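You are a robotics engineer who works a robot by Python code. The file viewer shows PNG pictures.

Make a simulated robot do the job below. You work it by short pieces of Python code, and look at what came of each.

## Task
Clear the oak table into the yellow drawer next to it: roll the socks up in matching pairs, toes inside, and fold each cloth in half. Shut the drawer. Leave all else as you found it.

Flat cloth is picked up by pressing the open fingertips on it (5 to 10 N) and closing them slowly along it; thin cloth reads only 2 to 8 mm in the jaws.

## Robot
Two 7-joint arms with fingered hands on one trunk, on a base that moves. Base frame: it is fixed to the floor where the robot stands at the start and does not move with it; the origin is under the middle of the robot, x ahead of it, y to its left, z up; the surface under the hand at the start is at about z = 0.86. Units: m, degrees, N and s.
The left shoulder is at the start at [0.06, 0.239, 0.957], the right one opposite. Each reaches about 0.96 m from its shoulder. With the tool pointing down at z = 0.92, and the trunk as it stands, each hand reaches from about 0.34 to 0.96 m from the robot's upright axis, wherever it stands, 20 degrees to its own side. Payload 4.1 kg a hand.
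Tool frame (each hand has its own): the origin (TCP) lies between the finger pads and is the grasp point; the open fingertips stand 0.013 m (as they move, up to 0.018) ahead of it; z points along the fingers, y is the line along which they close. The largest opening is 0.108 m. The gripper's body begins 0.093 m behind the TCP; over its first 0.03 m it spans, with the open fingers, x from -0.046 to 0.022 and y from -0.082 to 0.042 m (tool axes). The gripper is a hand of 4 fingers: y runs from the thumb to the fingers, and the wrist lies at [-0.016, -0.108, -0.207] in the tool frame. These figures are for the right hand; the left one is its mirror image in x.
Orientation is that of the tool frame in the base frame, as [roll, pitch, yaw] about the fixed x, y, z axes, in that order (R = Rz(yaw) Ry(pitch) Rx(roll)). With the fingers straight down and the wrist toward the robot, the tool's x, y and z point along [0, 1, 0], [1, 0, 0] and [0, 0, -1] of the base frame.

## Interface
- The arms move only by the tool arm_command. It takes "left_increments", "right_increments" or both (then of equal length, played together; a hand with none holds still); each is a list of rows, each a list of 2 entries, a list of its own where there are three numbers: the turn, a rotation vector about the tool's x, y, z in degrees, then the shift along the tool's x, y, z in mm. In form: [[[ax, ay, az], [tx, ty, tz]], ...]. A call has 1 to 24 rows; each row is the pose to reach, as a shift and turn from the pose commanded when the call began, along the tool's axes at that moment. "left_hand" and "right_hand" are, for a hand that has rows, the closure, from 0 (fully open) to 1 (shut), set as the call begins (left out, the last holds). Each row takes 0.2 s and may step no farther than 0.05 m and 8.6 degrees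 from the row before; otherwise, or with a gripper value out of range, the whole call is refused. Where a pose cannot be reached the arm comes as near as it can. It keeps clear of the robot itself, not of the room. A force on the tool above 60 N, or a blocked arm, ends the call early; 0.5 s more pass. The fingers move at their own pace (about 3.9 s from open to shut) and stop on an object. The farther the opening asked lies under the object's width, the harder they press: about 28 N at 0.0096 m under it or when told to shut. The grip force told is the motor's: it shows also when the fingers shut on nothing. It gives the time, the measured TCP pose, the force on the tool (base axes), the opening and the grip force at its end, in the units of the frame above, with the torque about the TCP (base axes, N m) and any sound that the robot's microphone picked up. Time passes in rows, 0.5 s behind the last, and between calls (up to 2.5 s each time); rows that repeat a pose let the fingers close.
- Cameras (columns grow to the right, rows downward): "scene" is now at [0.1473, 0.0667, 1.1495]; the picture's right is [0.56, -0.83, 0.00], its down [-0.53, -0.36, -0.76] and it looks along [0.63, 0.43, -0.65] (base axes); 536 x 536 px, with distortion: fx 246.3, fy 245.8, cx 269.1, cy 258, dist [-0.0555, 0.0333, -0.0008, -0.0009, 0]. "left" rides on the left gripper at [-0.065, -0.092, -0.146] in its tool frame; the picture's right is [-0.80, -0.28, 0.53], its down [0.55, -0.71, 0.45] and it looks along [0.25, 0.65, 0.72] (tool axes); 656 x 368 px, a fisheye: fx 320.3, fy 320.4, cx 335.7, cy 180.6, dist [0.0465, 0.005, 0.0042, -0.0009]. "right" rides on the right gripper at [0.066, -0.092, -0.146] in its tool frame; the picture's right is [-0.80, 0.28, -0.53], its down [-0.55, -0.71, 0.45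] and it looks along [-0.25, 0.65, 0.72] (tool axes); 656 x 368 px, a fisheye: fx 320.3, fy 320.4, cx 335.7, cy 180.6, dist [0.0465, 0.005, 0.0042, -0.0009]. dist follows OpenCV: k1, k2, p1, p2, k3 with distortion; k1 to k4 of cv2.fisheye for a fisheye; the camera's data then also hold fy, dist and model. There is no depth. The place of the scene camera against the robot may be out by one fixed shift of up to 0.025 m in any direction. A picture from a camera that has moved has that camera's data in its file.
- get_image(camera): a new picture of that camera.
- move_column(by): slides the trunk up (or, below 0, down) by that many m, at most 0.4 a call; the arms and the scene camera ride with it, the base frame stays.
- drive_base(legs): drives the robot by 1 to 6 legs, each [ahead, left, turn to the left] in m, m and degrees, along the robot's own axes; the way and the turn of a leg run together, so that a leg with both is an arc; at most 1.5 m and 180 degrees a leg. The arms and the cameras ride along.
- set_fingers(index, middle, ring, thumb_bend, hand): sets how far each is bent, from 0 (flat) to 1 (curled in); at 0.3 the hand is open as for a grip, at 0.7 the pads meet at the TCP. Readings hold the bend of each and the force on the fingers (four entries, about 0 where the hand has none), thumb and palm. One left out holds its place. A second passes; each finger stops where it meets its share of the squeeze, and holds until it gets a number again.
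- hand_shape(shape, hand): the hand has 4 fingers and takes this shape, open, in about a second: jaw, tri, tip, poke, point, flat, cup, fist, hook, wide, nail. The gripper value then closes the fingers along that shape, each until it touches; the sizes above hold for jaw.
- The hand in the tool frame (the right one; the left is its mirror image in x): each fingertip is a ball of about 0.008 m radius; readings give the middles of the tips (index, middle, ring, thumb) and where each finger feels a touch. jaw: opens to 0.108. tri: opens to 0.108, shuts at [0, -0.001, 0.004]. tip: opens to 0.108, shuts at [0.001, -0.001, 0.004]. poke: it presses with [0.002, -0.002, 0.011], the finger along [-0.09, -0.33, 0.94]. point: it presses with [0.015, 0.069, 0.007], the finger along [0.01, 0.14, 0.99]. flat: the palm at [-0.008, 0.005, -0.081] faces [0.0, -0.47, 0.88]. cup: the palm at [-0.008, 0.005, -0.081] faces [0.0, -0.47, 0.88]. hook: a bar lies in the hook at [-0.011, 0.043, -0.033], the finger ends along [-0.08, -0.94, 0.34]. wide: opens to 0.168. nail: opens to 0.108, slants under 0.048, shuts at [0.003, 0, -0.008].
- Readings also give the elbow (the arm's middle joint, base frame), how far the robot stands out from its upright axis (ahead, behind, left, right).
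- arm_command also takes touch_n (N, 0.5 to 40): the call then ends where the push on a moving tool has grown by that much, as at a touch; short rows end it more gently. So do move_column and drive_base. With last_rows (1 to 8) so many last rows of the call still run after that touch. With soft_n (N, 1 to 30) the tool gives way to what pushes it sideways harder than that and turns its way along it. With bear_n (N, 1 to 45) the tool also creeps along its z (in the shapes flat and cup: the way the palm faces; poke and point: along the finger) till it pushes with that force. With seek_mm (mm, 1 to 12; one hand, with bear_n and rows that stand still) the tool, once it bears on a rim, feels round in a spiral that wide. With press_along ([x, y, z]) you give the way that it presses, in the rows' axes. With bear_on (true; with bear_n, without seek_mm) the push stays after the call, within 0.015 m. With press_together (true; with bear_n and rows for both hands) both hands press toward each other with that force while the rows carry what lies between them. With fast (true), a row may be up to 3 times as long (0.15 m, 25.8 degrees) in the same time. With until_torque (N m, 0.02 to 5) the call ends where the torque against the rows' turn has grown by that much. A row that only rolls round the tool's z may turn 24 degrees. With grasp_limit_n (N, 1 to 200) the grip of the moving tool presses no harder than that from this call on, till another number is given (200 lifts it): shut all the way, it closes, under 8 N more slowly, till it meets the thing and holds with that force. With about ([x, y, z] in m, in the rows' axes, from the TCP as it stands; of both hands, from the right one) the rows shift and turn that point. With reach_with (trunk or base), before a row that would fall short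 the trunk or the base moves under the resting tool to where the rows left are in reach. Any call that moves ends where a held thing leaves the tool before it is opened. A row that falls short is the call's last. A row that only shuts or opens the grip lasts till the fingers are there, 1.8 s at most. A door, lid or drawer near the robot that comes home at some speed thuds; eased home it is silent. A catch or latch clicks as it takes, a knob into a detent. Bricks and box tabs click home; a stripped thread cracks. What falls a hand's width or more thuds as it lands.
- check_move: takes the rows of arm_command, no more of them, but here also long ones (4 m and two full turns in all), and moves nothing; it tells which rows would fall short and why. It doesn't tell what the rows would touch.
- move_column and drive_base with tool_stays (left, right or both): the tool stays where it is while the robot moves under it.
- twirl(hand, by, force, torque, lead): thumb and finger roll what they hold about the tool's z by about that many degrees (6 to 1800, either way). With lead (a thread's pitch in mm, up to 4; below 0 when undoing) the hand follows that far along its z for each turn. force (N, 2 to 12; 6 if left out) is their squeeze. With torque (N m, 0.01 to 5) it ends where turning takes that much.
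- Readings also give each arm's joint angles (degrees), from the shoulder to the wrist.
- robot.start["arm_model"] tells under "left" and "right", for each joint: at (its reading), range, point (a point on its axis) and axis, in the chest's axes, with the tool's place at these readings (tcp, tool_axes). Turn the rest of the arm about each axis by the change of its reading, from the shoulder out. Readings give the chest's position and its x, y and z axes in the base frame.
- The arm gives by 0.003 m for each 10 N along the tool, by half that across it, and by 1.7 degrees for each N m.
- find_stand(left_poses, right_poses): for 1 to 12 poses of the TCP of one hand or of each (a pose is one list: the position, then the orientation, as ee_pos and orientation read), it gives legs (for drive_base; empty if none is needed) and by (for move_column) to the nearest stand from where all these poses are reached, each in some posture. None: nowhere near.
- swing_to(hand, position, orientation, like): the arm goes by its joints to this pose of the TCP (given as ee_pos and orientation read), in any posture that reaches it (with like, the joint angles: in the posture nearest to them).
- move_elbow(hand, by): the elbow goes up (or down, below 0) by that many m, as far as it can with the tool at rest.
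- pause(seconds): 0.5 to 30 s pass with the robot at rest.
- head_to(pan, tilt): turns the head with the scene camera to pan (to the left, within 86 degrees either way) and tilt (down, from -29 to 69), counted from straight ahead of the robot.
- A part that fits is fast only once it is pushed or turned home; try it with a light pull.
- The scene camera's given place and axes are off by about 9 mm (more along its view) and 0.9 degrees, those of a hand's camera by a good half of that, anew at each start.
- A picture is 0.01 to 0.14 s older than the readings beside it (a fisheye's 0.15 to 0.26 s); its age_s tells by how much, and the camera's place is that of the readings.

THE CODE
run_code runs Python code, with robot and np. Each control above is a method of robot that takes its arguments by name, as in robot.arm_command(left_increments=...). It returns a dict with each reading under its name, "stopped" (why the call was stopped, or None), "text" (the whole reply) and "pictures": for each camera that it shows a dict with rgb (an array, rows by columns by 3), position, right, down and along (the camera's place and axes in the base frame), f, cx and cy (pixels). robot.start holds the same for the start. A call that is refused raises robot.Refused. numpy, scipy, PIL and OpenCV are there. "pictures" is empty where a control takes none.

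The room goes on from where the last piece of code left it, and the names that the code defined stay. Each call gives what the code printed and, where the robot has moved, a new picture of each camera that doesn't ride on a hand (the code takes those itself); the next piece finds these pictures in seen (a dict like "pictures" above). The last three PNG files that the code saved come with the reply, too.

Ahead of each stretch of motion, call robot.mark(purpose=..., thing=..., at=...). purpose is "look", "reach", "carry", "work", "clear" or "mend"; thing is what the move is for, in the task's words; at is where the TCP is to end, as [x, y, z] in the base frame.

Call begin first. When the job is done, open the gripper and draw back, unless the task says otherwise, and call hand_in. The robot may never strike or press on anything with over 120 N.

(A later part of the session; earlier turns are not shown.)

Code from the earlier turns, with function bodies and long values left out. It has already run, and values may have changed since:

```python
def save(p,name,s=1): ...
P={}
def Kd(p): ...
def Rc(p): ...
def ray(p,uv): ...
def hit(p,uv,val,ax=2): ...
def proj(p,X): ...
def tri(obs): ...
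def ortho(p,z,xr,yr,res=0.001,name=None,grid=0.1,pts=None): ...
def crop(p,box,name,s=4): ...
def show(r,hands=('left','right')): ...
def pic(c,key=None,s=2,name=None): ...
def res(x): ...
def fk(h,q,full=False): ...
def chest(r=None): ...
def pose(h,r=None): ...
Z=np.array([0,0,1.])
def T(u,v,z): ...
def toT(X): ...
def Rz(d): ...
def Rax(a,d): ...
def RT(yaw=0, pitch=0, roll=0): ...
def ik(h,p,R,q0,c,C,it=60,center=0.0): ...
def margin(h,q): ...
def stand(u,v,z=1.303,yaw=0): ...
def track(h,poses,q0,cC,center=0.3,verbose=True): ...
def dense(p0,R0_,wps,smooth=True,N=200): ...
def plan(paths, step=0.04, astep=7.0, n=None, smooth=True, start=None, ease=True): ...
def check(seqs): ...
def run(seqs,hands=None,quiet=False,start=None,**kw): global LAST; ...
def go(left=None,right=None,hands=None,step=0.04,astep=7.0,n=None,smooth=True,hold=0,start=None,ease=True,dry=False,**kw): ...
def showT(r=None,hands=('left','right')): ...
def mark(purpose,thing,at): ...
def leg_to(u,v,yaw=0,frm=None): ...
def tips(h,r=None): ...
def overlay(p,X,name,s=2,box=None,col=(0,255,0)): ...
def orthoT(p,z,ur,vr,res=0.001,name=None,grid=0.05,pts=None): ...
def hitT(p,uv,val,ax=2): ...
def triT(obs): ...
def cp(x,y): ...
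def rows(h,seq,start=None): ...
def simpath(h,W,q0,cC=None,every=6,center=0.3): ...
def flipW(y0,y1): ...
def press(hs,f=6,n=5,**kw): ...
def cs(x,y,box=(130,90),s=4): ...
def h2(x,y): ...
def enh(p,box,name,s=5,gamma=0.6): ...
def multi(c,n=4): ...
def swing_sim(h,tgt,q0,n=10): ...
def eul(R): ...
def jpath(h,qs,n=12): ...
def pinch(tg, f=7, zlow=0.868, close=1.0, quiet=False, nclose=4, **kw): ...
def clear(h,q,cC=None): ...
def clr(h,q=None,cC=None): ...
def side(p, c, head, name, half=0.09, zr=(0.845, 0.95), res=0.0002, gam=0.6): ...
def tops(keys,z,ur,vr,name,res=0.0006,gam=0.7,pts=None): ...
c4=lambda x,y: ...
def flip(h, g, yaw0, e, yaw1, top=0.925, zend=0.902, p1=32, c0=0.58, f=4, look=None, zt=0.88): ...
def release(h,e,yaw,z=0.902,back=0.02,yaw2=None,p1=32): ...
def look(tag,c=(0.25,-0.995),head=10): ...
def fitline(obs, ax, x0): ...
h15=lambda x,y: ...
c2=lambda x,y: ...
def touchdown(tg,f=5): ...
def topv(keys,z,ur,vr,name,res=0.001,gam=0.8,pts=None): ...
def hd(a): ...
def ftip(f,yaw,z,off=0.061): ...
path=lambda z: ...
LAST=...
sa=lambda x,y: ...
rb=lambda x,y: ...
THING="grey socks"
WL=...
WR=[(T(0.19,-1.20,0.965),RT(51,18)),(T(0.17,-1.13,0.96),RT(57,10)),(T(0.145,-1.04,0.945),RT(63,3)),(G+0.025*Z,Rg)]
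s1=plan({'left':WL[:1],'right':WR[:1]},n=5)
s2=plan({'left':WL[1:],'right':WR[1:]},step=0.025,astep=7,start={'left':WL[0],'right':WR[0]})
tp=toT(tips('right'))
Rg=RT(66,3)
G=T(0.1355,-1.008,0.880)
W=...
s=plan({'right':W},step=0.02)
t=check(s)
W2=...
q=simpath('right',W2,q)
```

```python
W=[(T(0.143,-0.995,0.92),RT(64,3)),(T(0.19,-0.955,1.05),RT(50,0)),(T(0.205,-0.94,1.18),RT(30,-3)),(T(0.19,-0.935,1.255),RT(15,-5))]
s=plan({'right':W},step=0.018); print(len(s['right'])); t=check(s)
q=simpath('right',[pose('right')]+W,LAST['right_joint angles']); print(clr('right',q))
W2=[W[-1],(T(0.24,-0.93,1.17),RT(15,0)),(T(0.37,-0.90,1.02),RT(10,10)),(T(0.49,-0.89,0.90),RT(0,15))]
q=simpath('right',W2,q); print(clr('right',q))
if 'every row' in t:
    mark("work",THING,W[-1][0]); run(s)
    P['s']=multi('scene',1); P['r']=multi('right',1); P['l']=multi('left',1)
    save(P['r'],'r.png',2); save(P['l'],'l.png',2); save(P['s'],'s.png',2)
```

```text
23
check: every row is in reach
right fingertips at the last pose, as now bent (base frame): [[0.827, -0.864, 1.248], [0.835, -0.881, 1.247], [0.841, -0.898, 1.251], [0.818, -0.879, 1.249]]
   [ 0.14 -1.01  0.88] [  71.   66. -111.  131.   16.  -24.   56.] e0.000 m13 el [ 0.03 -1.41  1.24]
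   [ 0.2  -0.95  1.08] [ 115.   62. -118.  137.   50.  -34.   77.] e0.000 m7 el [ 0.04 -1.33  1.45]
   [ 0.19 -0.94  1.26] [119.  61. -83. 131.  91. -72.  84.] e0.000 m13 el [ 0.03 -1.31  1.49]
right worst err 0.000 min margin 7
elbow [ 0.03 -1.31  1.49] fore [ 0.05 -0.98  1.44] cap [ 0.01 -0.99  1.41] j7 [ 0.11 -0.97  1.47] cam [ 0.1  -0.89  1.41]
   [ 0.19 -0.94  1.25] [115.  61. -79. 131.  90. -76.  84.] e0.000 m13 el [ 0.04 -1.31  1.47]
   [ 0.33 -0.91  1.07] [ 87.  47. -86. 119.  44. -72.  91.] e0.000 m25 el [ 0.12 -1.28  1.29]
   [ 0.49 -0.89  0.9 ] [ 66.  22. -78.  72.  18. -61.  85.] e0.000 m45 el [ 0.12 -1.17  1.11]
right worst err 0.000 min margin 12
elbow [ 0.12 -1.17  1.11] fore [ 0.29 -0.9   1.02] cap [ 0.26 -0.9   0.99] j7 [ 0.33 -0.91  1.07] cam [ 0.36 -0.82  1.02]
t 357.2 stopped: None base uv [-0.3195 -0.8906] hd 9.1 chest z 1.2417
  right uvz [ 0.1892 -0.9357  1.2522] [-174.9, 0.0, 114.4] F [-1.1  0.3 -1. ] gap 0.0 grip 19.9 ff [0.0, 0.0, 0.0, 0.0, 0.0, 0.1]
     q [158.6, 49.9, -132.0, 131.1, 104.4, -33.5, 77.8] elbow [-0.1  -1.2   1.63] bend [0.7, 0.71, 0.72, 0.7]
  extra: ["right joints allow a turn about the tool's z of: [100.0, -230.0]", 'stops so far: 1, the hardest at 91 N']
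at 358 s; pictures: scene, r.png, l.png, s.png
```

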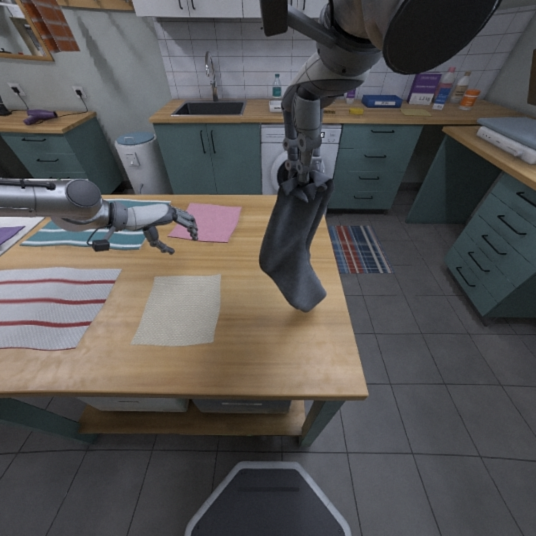

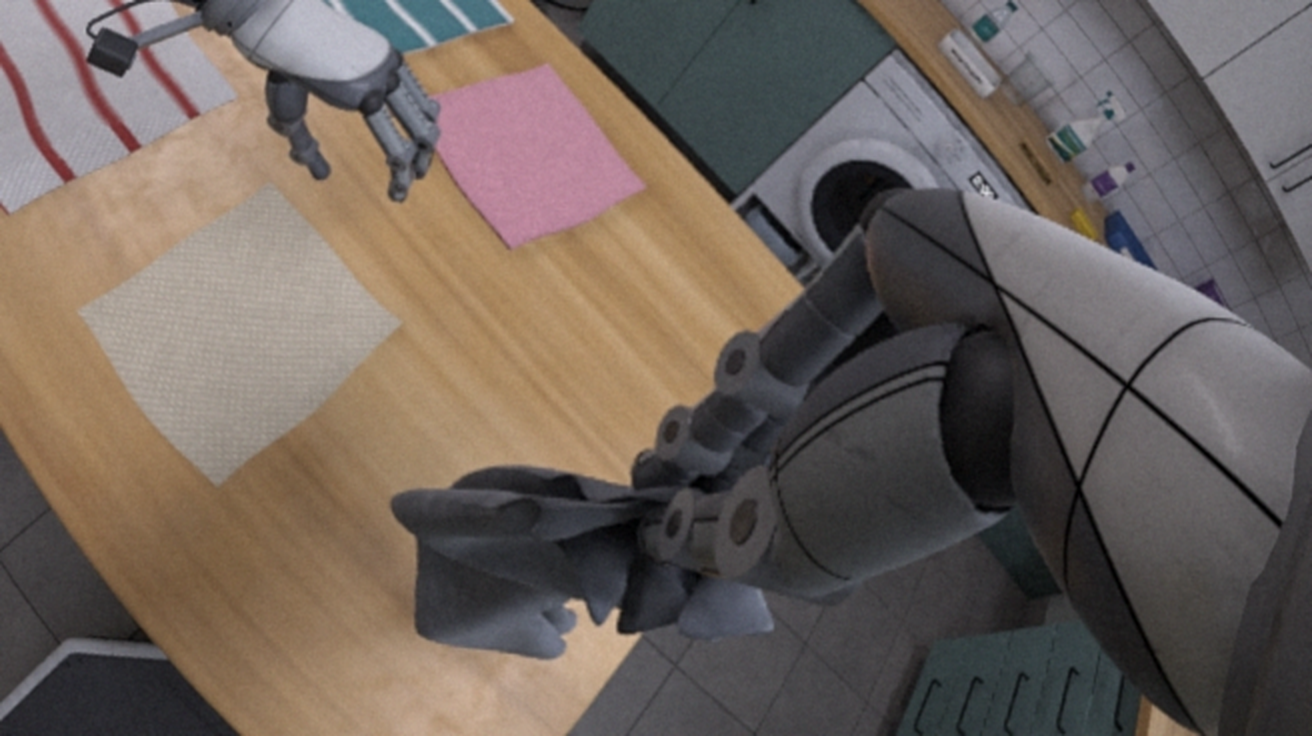

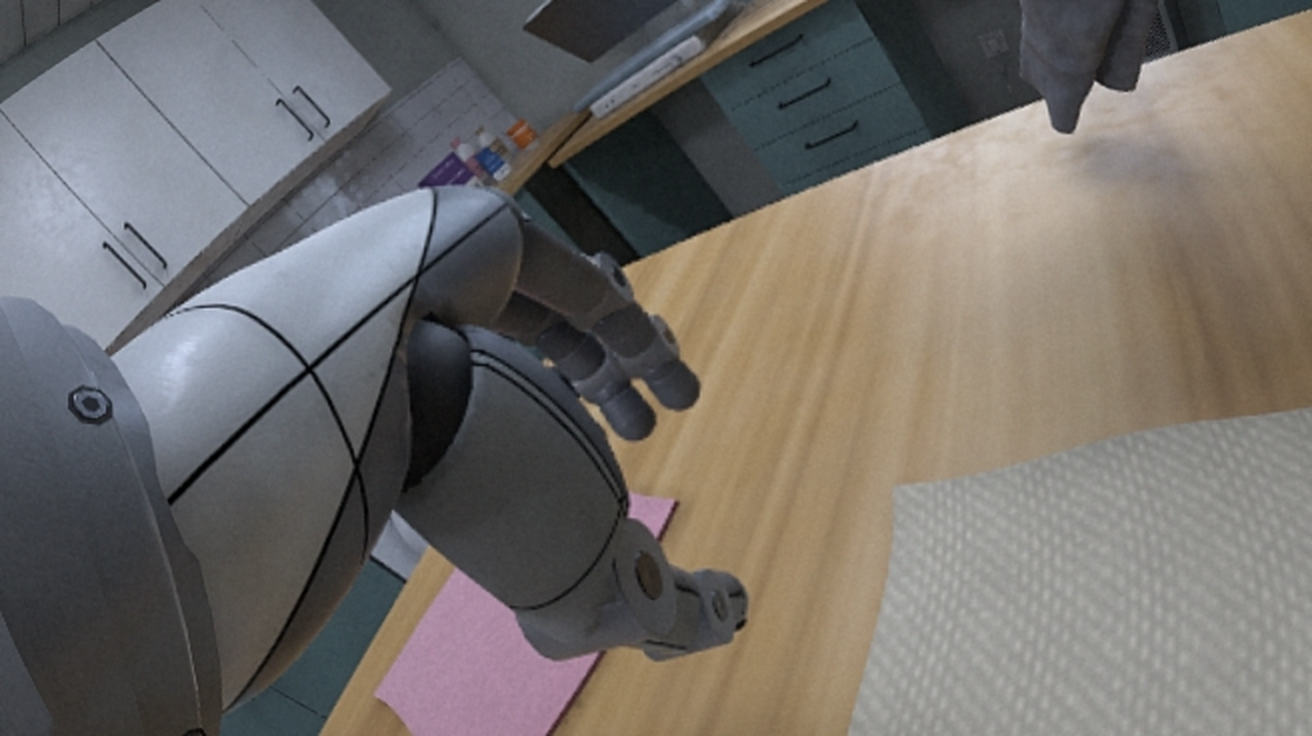

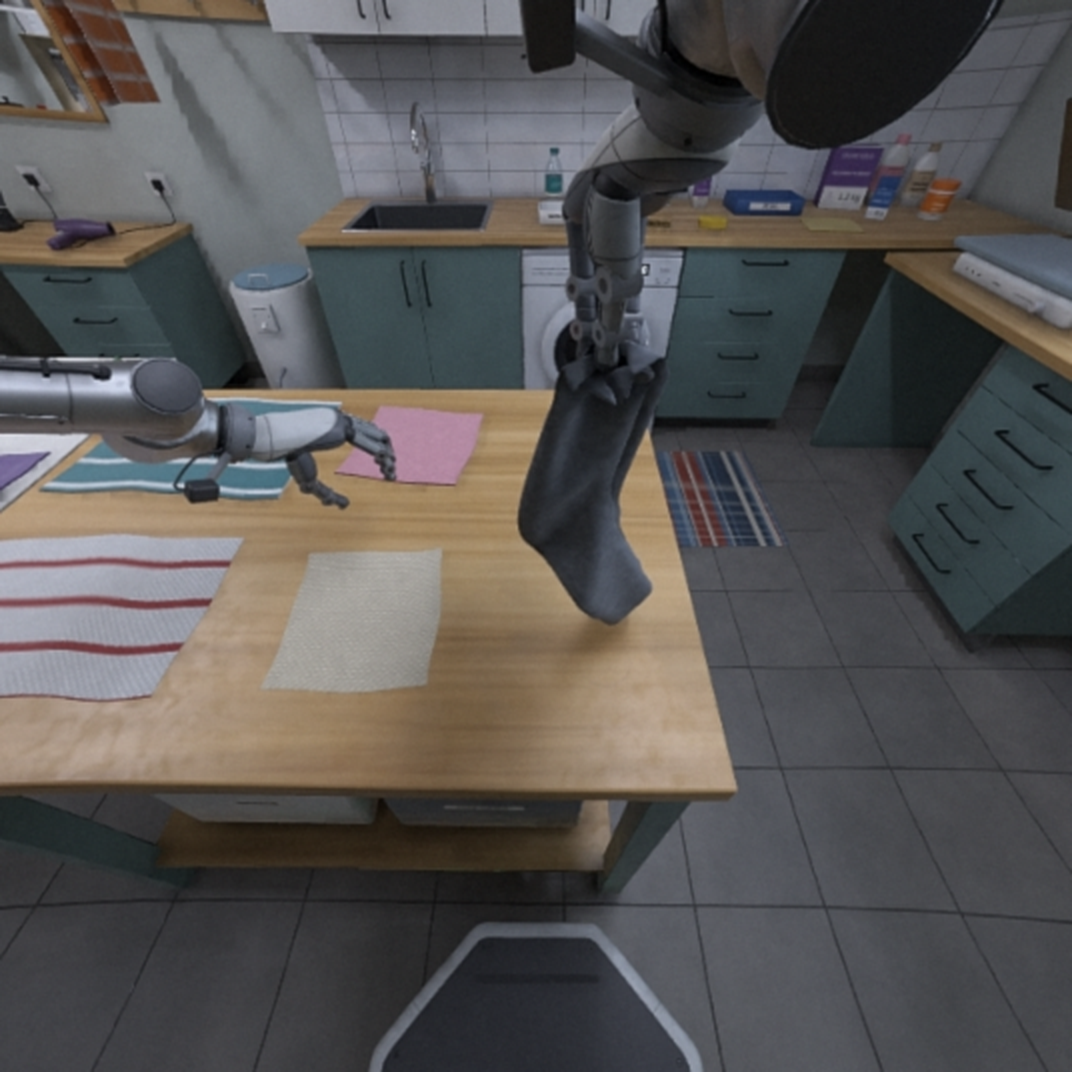

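```python
P['s']=multi('scene',2); P['r']=multi('right',2); P['l']=multi('left',2)
enh(P['l'],(470,0,620,110),'a.png',6,0.7); enh(P['s'],(240,150,350,330),'b.png',6,0.7); enh(P['r'],(170,200,400,350),'c.png',5,0.7)
for z in (0.87,0.88,0.89,0.90,0.91): print(z,np.round(hitT(P['l'],[[533,66],[562,45]],z)[:,:2],3).tolist(),np.round(hitT(P['s'],[[305,311],[325,296]],z)[:,:2],3).tolist())
```

```text
0.87 [[0.228, -1.013], [0.179, -1.046]] [[0.196, -0.982], [0.244, -1.043]]
0.88 [[0.227, -0.994], [0.18, -1.025]] [[0.19, -0.981], [0.237, -1.04]]
0.89 [[0.226, -0.975], [0.181, -1.005]] [[0.184, -0.979], [0.23, -1.037]]
0.9 [[0.224, -0.955], [0.182, -0.984]] [[0.177, -0.977], [0.223, -1.035]]
0.91 [[0.223, -0.936], [0.183, -0.963]] [[0.171, -0.976], [0.216, -1.032]]
at 358 s; pictures: a.png, b.png, c.png
```

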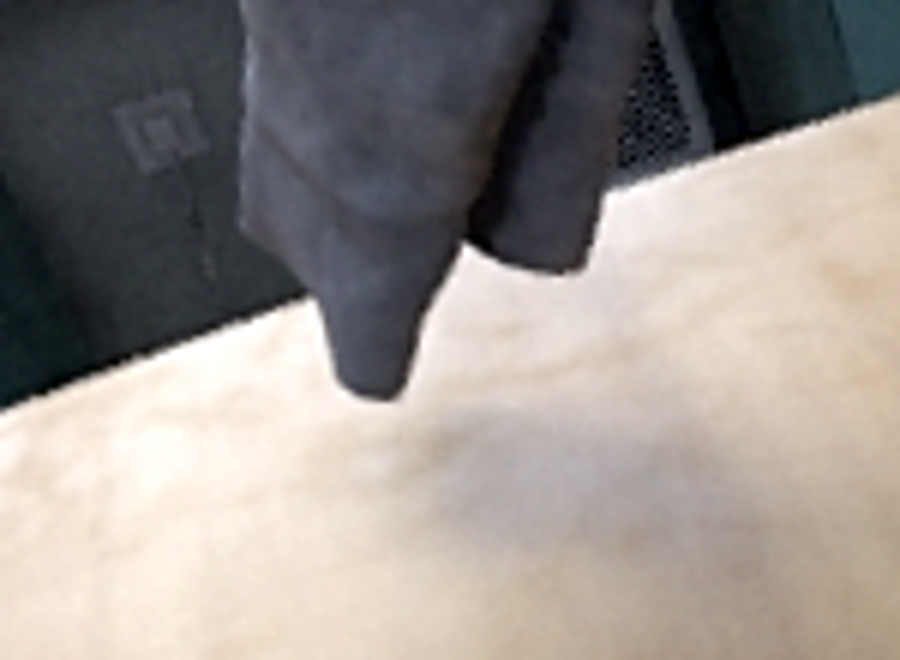

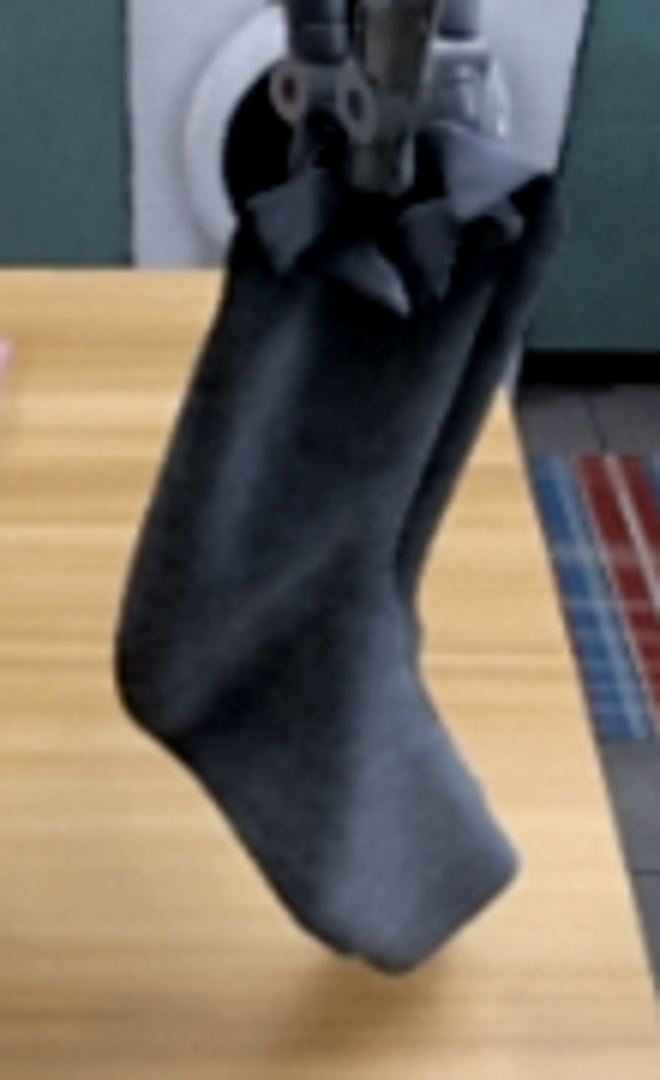

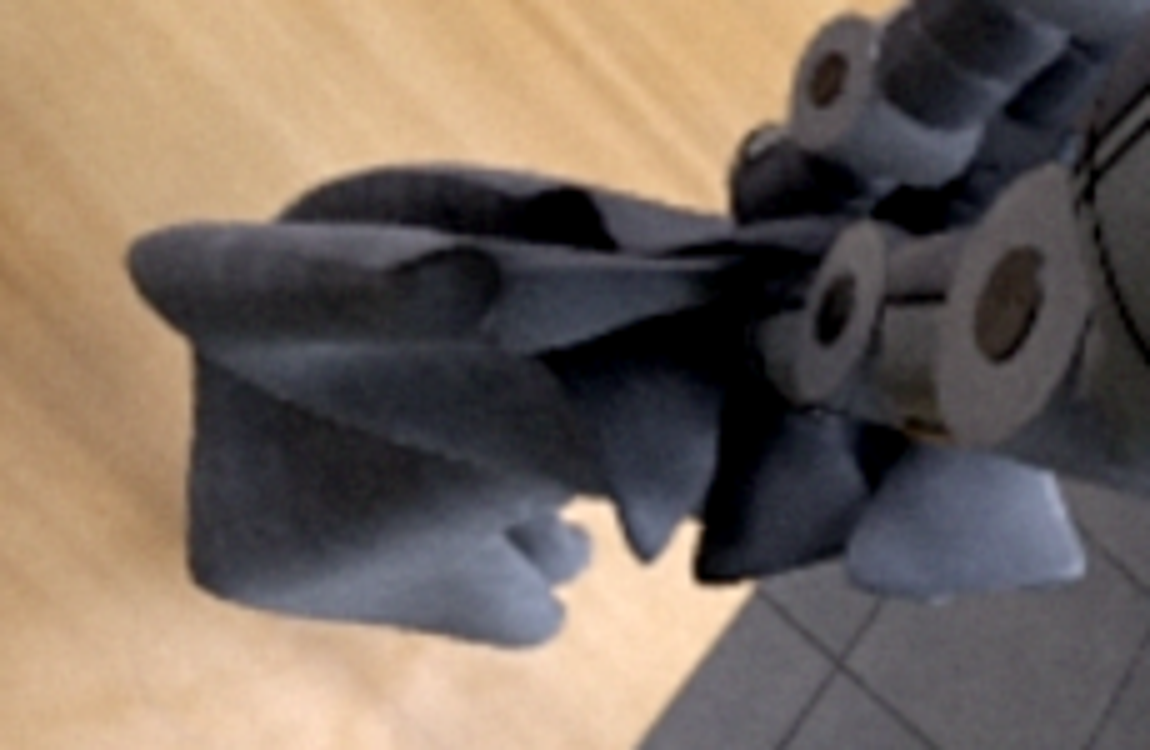

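```python
W=[(T(0.170,-0.935,1.236),RT(15,-5)),(T(0.182,-0.933,1.212),RT(15,-5)),(T(0.243,-0.925,1.168),RT(13,-2)),(T(0.36,-0.91,1.07),RT(8,6)),(T(0.45,-0.90,0.975),RT(0,14)),(T(0.485,-0.897,0.925),RT(-5,20))]
s=plan({'right':W},step=0.014); print(len(s['right'])); t=check(s)
if 'every row' in t:
    mark("work",THING,W[-1][0]); run(s); print(clr('right'))
    P['s']=multi('scene',2); P['r']=multi('right',2); P['l']=multi('left',2)
    save(P['r'],'r.png',2); save(P['l'],'l.png',2); enh(P['s'],(220,200,380,360),'b.png',6,0.7)
```

```text
34
check: every row is in reach
right fingertips at the last pose, as now bent (base frame): [[1.12, -0.779, 0.923], [1.122, -0.796, 0.922], [1.119, -0.816, 0.925], [1.107, -0.79, 0.918]]
t 366.6 stopped: None base uv [-0.3195 -0.8906] hd 9.1 chest z 1.2422
  right uvz [ 0.4866 -0.8973  0.9262] [159.9, 0.0, 93.9] F [-2.   0.5 -0.4] gap 0.0 grip 20.6 ff [0.0, 0.0, 0.0, 0.0, 0.0, 0.0]
     q [95.1, 23.3, -124.8, 81.5, 30.1, -53.2, 129.6] elbow [ 0.15 -1.13  1.28] bend [0.7, 0.7, 0.72, 0.7]
  extra: ["right joints allow a turn about the tool's z of: [80.0, -110.0]", 'stops so far: 1, the hardest at 91 N']
elbow [ 0.16 -1.13  1.28] fore [ 0.28 -0.94  1.04] cap [ 0.26 -0.97  1.01] j7 [ 0.31 -0.9   1.09] cam [ 0.35 -0.82  1.03]
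at 367 s; pictures: scene, r.png, l.png, b.png
```

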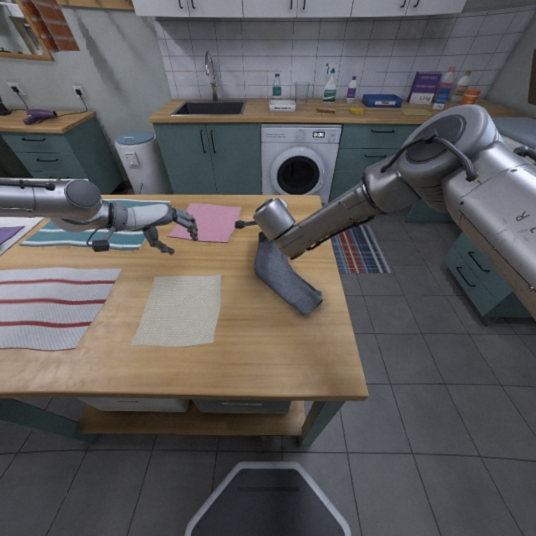

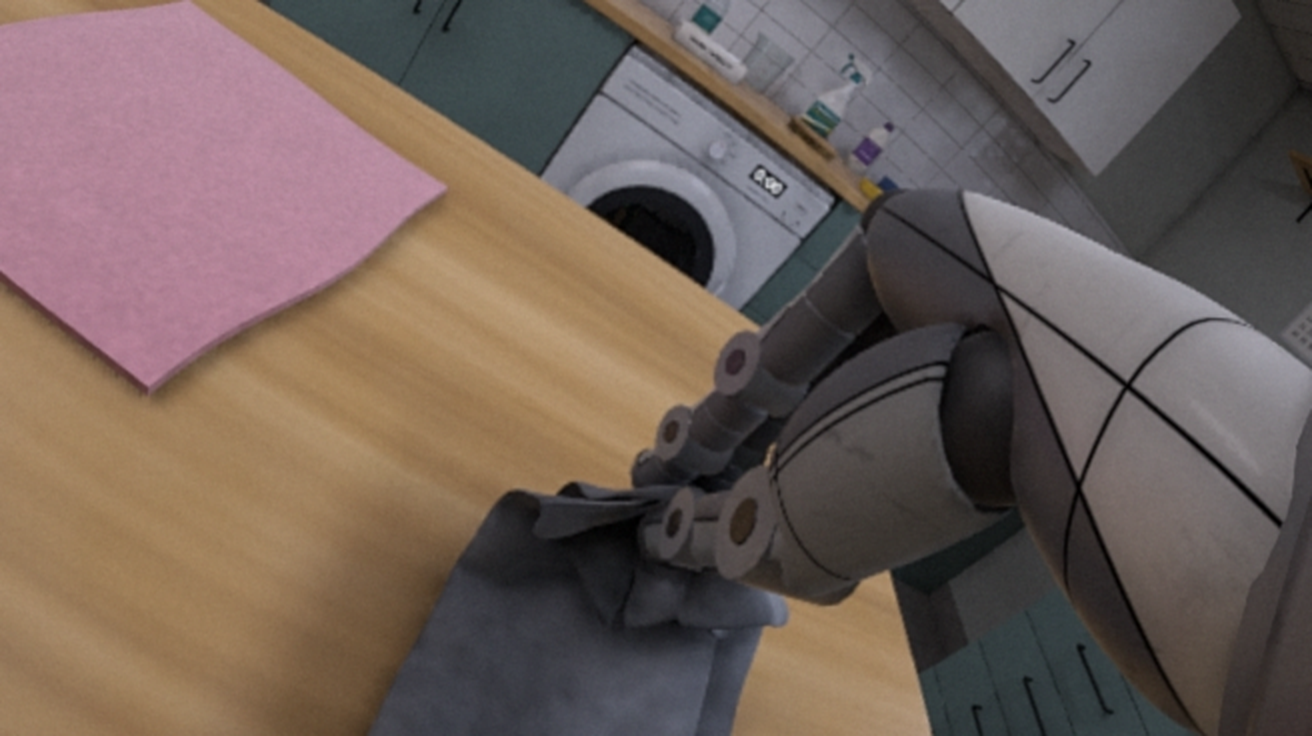

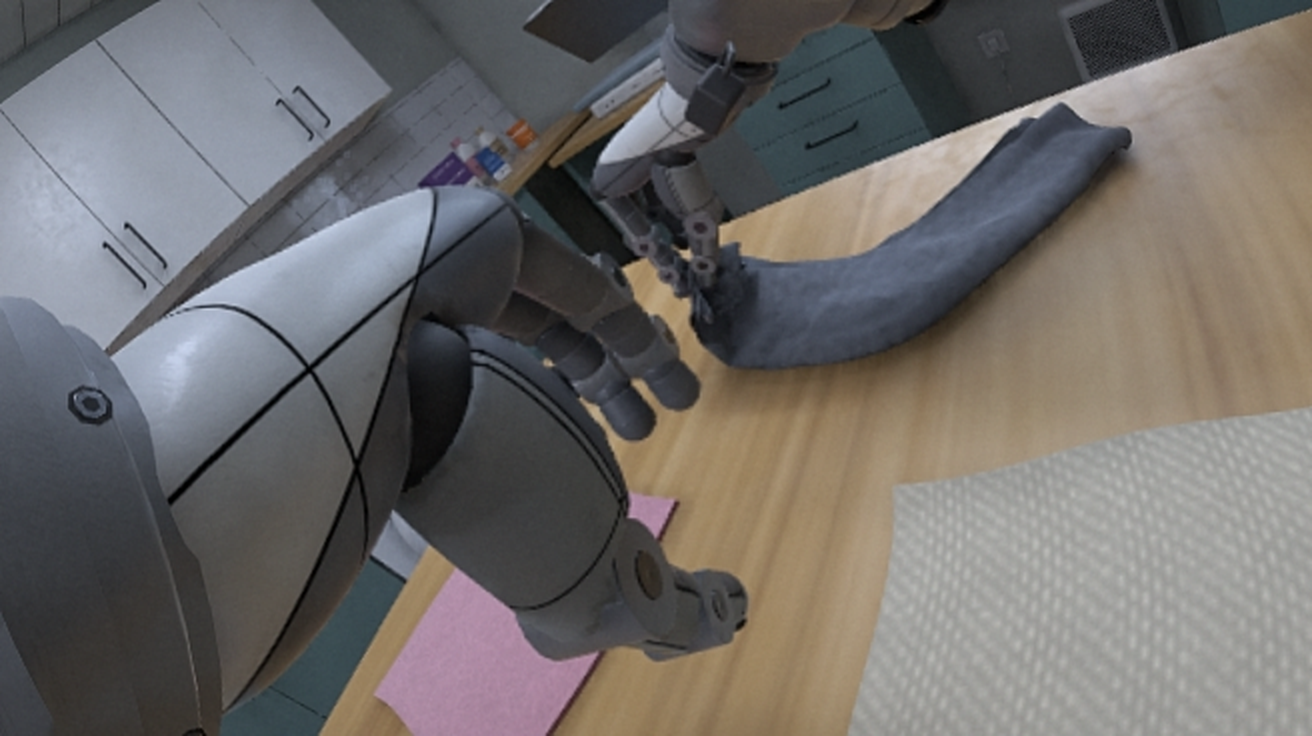

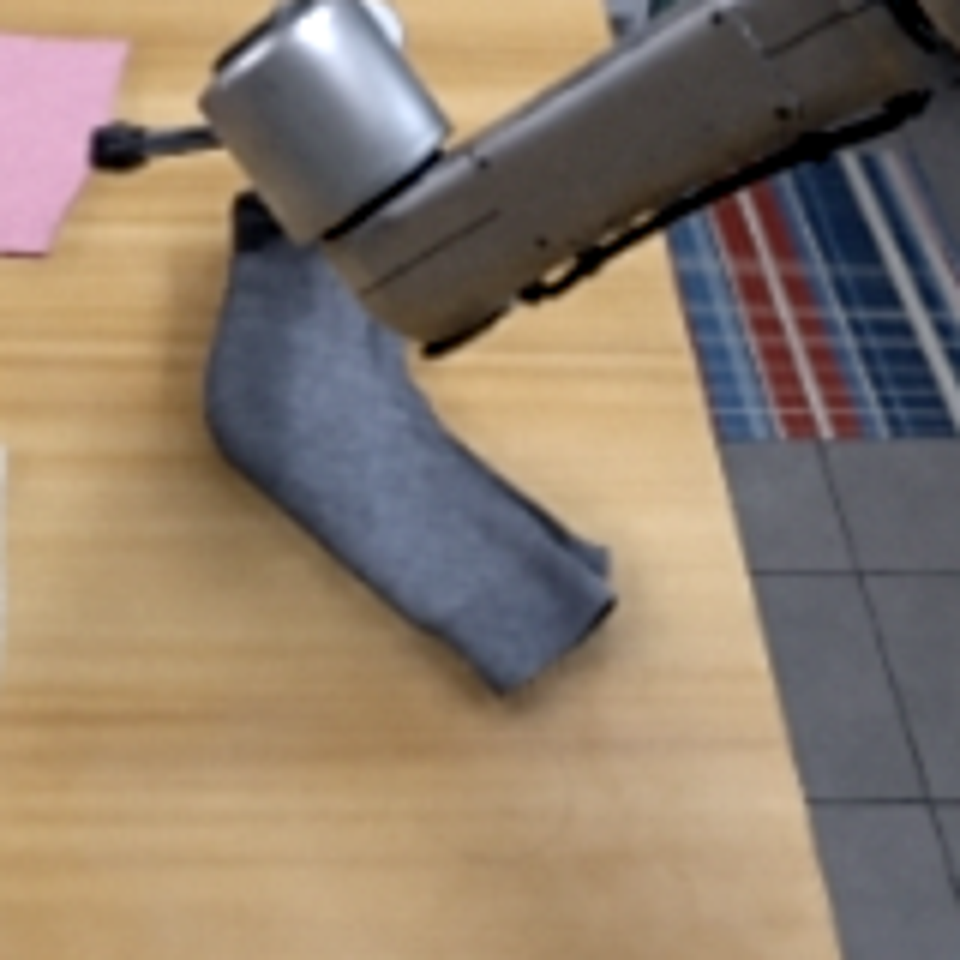

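```python
P['l']=multi('left',4)
enh(P['l'],(470,30,590,130),'a.png',9,0.7); enh(P['l'],(310,90,450,200),'c.png',8,0.7)
topv(['s','l'],0.866,(0.12,0.56),(-1.10,-0.76),'b.png',res=0.0006)
```

```text
at 367 s; pictures: a.png, c.png, b.png
```

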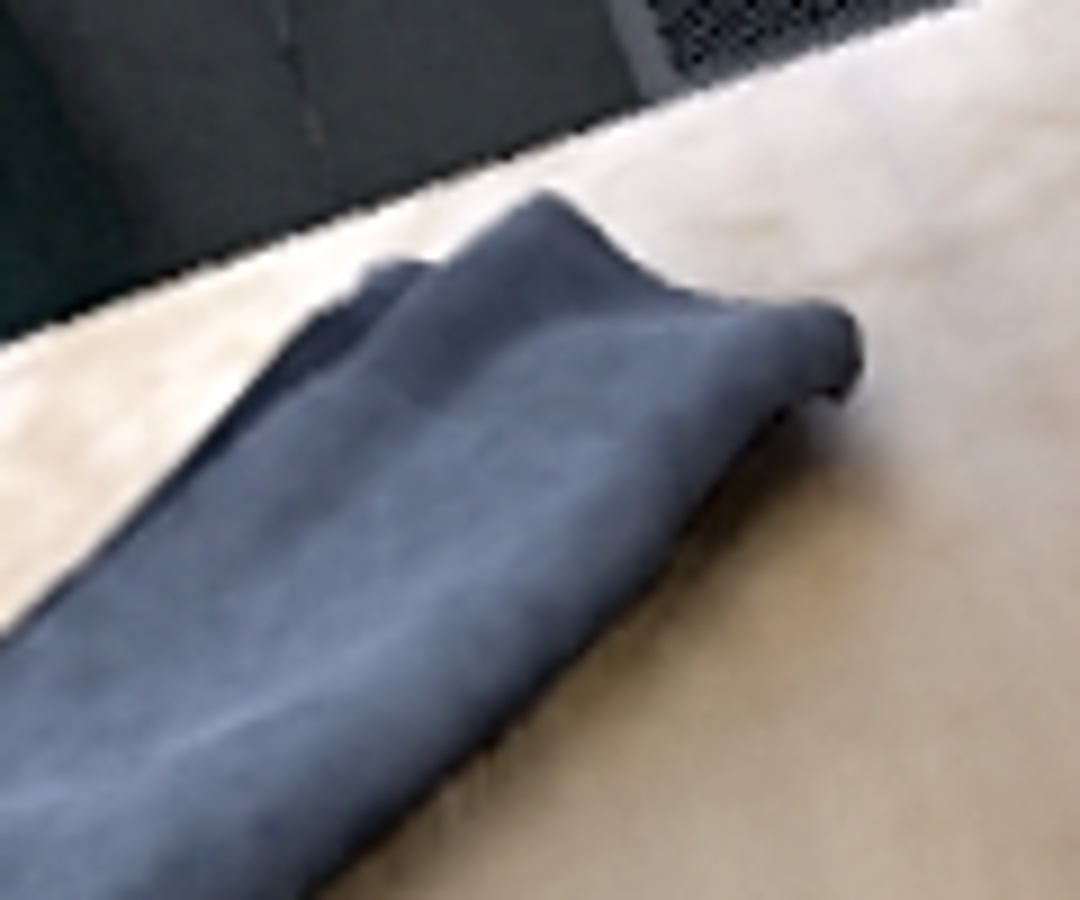

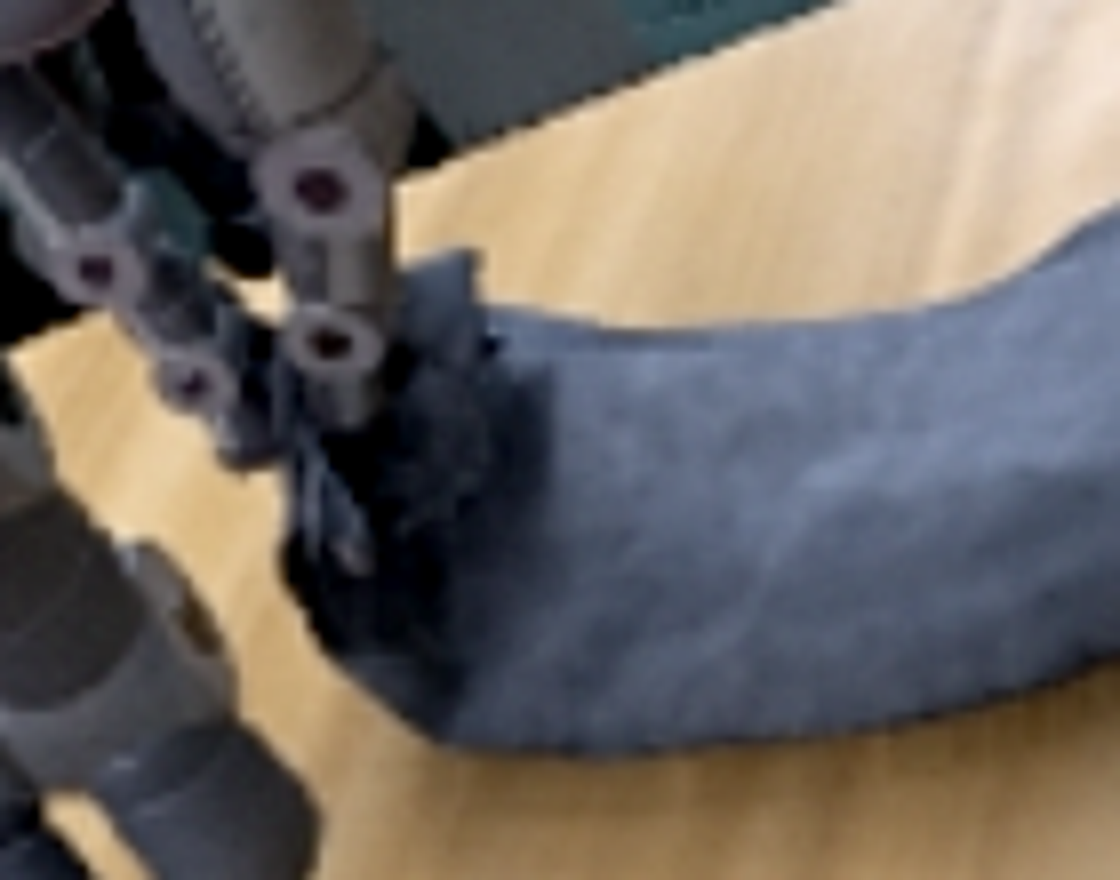

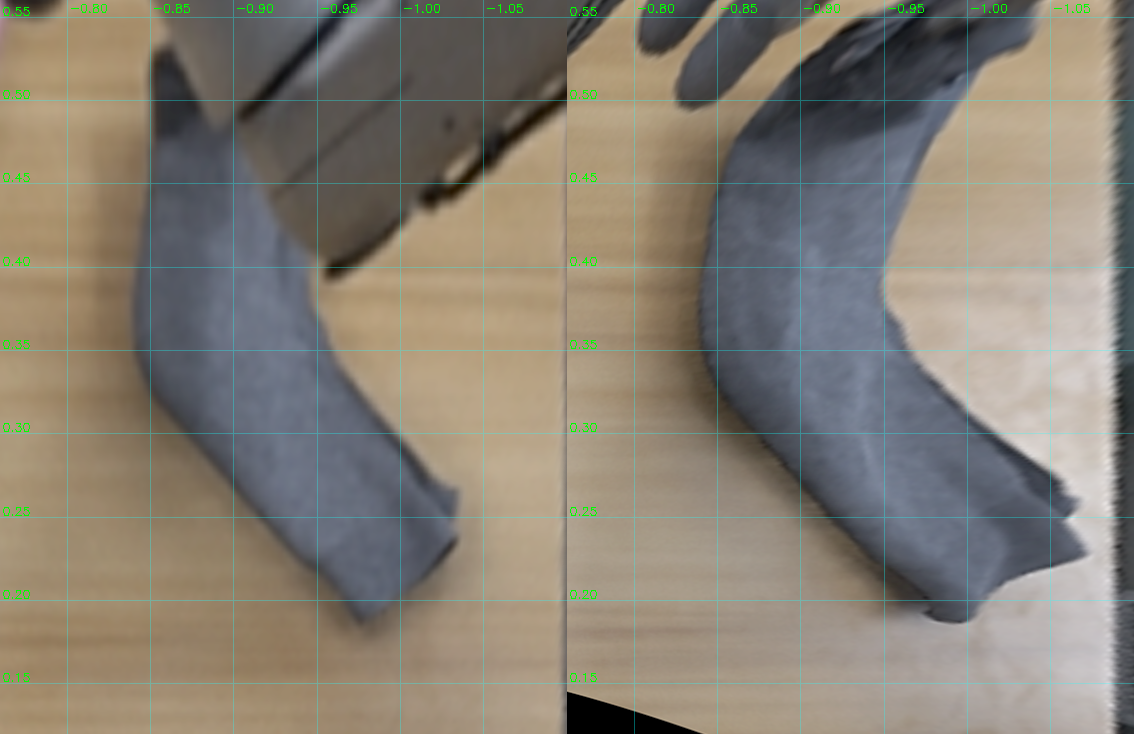

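```python
W=[(T(0.484,-0.897,0.912),RT(-6,26)),(T(0.466,-0.895,0.899),RT(-6,31)),(T(0.445,-0.893,0.891),RT(-6,33))]
s=plan({'right':W},step=0.009,astep=4); print(len(s['right'])); t=check(s)
q=simpath('right',[pose('right')]+W,LAST['right_joint angles'],every=0); print(clr('right',q))
if 'every row' in t:
    mark("work",THING,W[-1][0]); run(s); print(clr('right'))
    P['r']=multi('right',2); P['l']=multi('left',3)
    enh(P['r'],(170,180,460,368),'a.png',4,0.7); enh(P['l'],(330,90,470,200),'c.png',8,0.7)
```

```text
7
check: every row is in reach
right fingertips at the last pose, as now bent (base frame): [[1.079, -0.781, 0.888], [1.081, -0.798, 0.887], [1.077, -0.818, 0.89], [1.067, -0.791, 0.881]]
right worst err 0.000 min margin 40
elbow [ 0.06 -1.17  1.  ] fore [ 0.22 -0.88  0.94] cap [ 0.2  -0.88  0.9 ] j7 [ 0.24 -0.89  1.01] cam [ 0.3  -0.81  0.96]
t 368.7 stopped: None base uv [-0.3195 -0.8906] hd 9.1 chest z 1.2421
  right uvz [ 0.444  -0.8921  0.8911] [147.2, -0.2, 93.0] F [-1.4  1.5  0.2] gap 0.0 grip 20.3 ff [0.1, 0.1, 0.0, 0.0, 0.1, 0.1]
     q [85.0, 22.3, -121.3, 86.0, 11.0, -73.1, 137.1] elbow [ 0.15 -1.14  1.22] bend [0.69, 0.71, 0.72, 0.7]
  extra: ["right joints allow a turn about the tool's z of: [110.0, -190.0]", 'stops so far: 1, the hardest at 91 N']
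elbow [ 0.15 -1.14  1.21] fore [ 0.22 -0.93  0.97] cap [ 0.2  -0.97  0.94] j7 [ 0.24 -0.89  1.01] cam [ 0.29 -0.81  0.97]
at 369 s; pictures: scene, a.png, c.png
```

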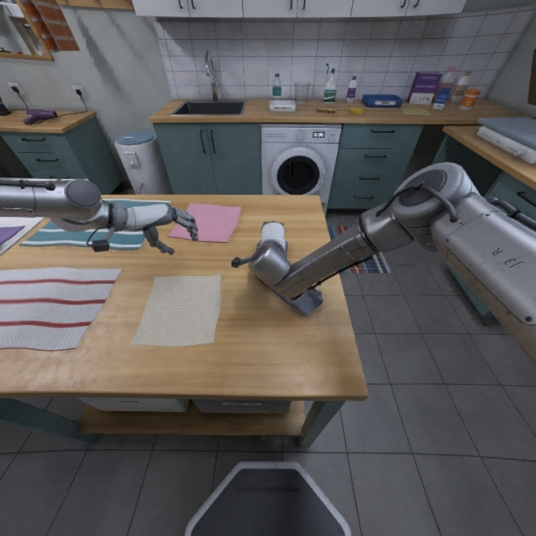

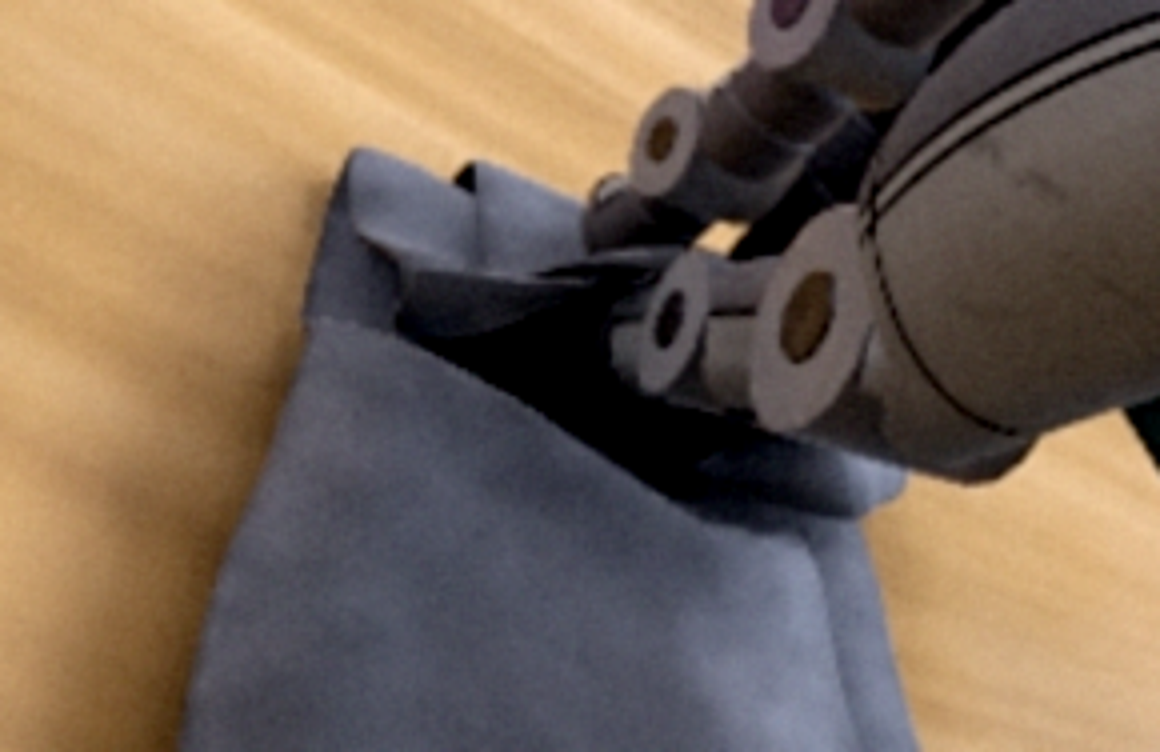

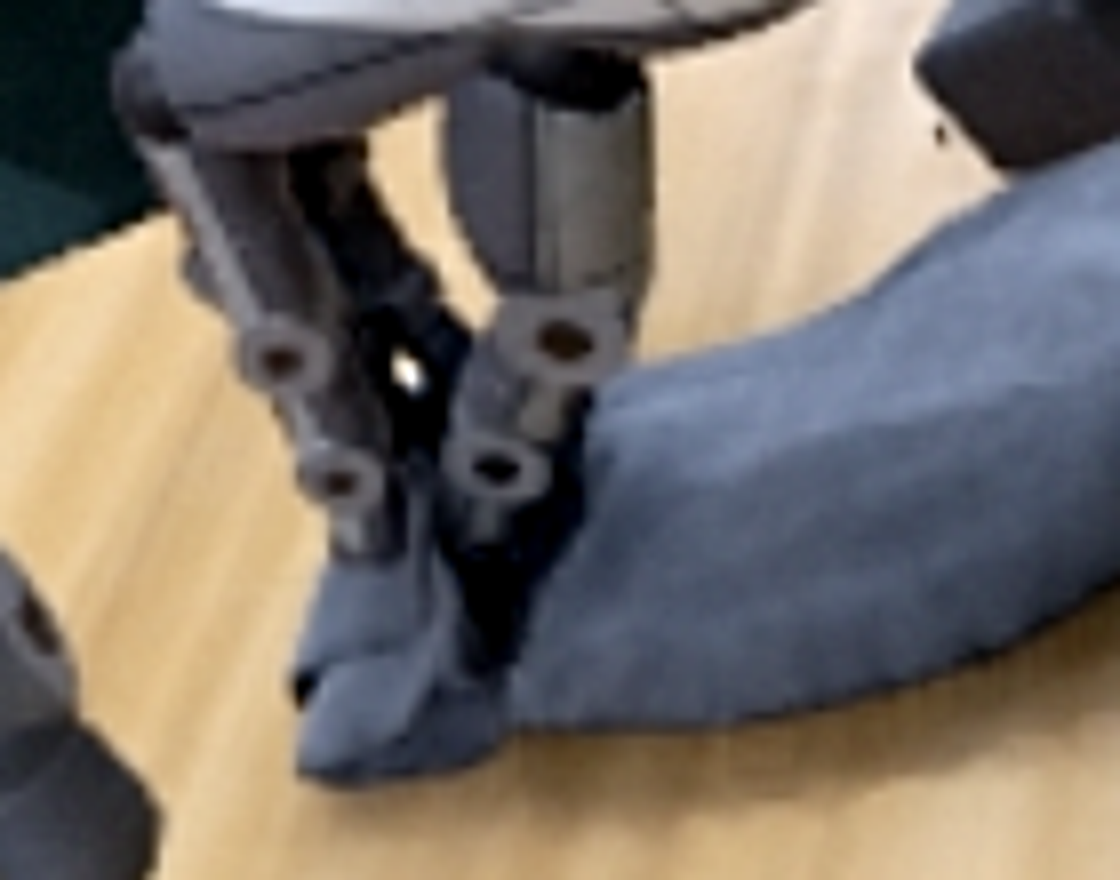

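```python
P['l']=multi('left',5); P['r']=multi('right',4)
enh(P['l'],(355,140,435,195),'c.png',13,0.45); enh(P['r'],(230,205,410,330),'a.png',6,0.4)
print(triT([(P['l'],(330+505/8,90+690/8)),(P['r'],(170+305/4,180+320/4))]))
print(triT([(P['l'],(330+300/8,90+765/8)),(P['r'],(170+358/4,180+150/4))]))
print(triT([(P['l'],(330+598/8,90+395/8)),(P['r'],(170+810/4,180+535/4))]))
tops(['r','l'],0.872,(0.34,0.52),(-0.99,-0.81),'b.png',res=0.0003)
```

```text
(array([ 0.4153, -0.8454,  0.8759]), [0.0012, 0.0012])
(array([ 0.4661, -0.8507,  0.8685]), [0.0012, 0.0012])
(array([ 0.4257, -0.932 ,  0.8688]), [0.0001, 0.0001])
at 369 s; pictures: c.png, a.png, b.png
```

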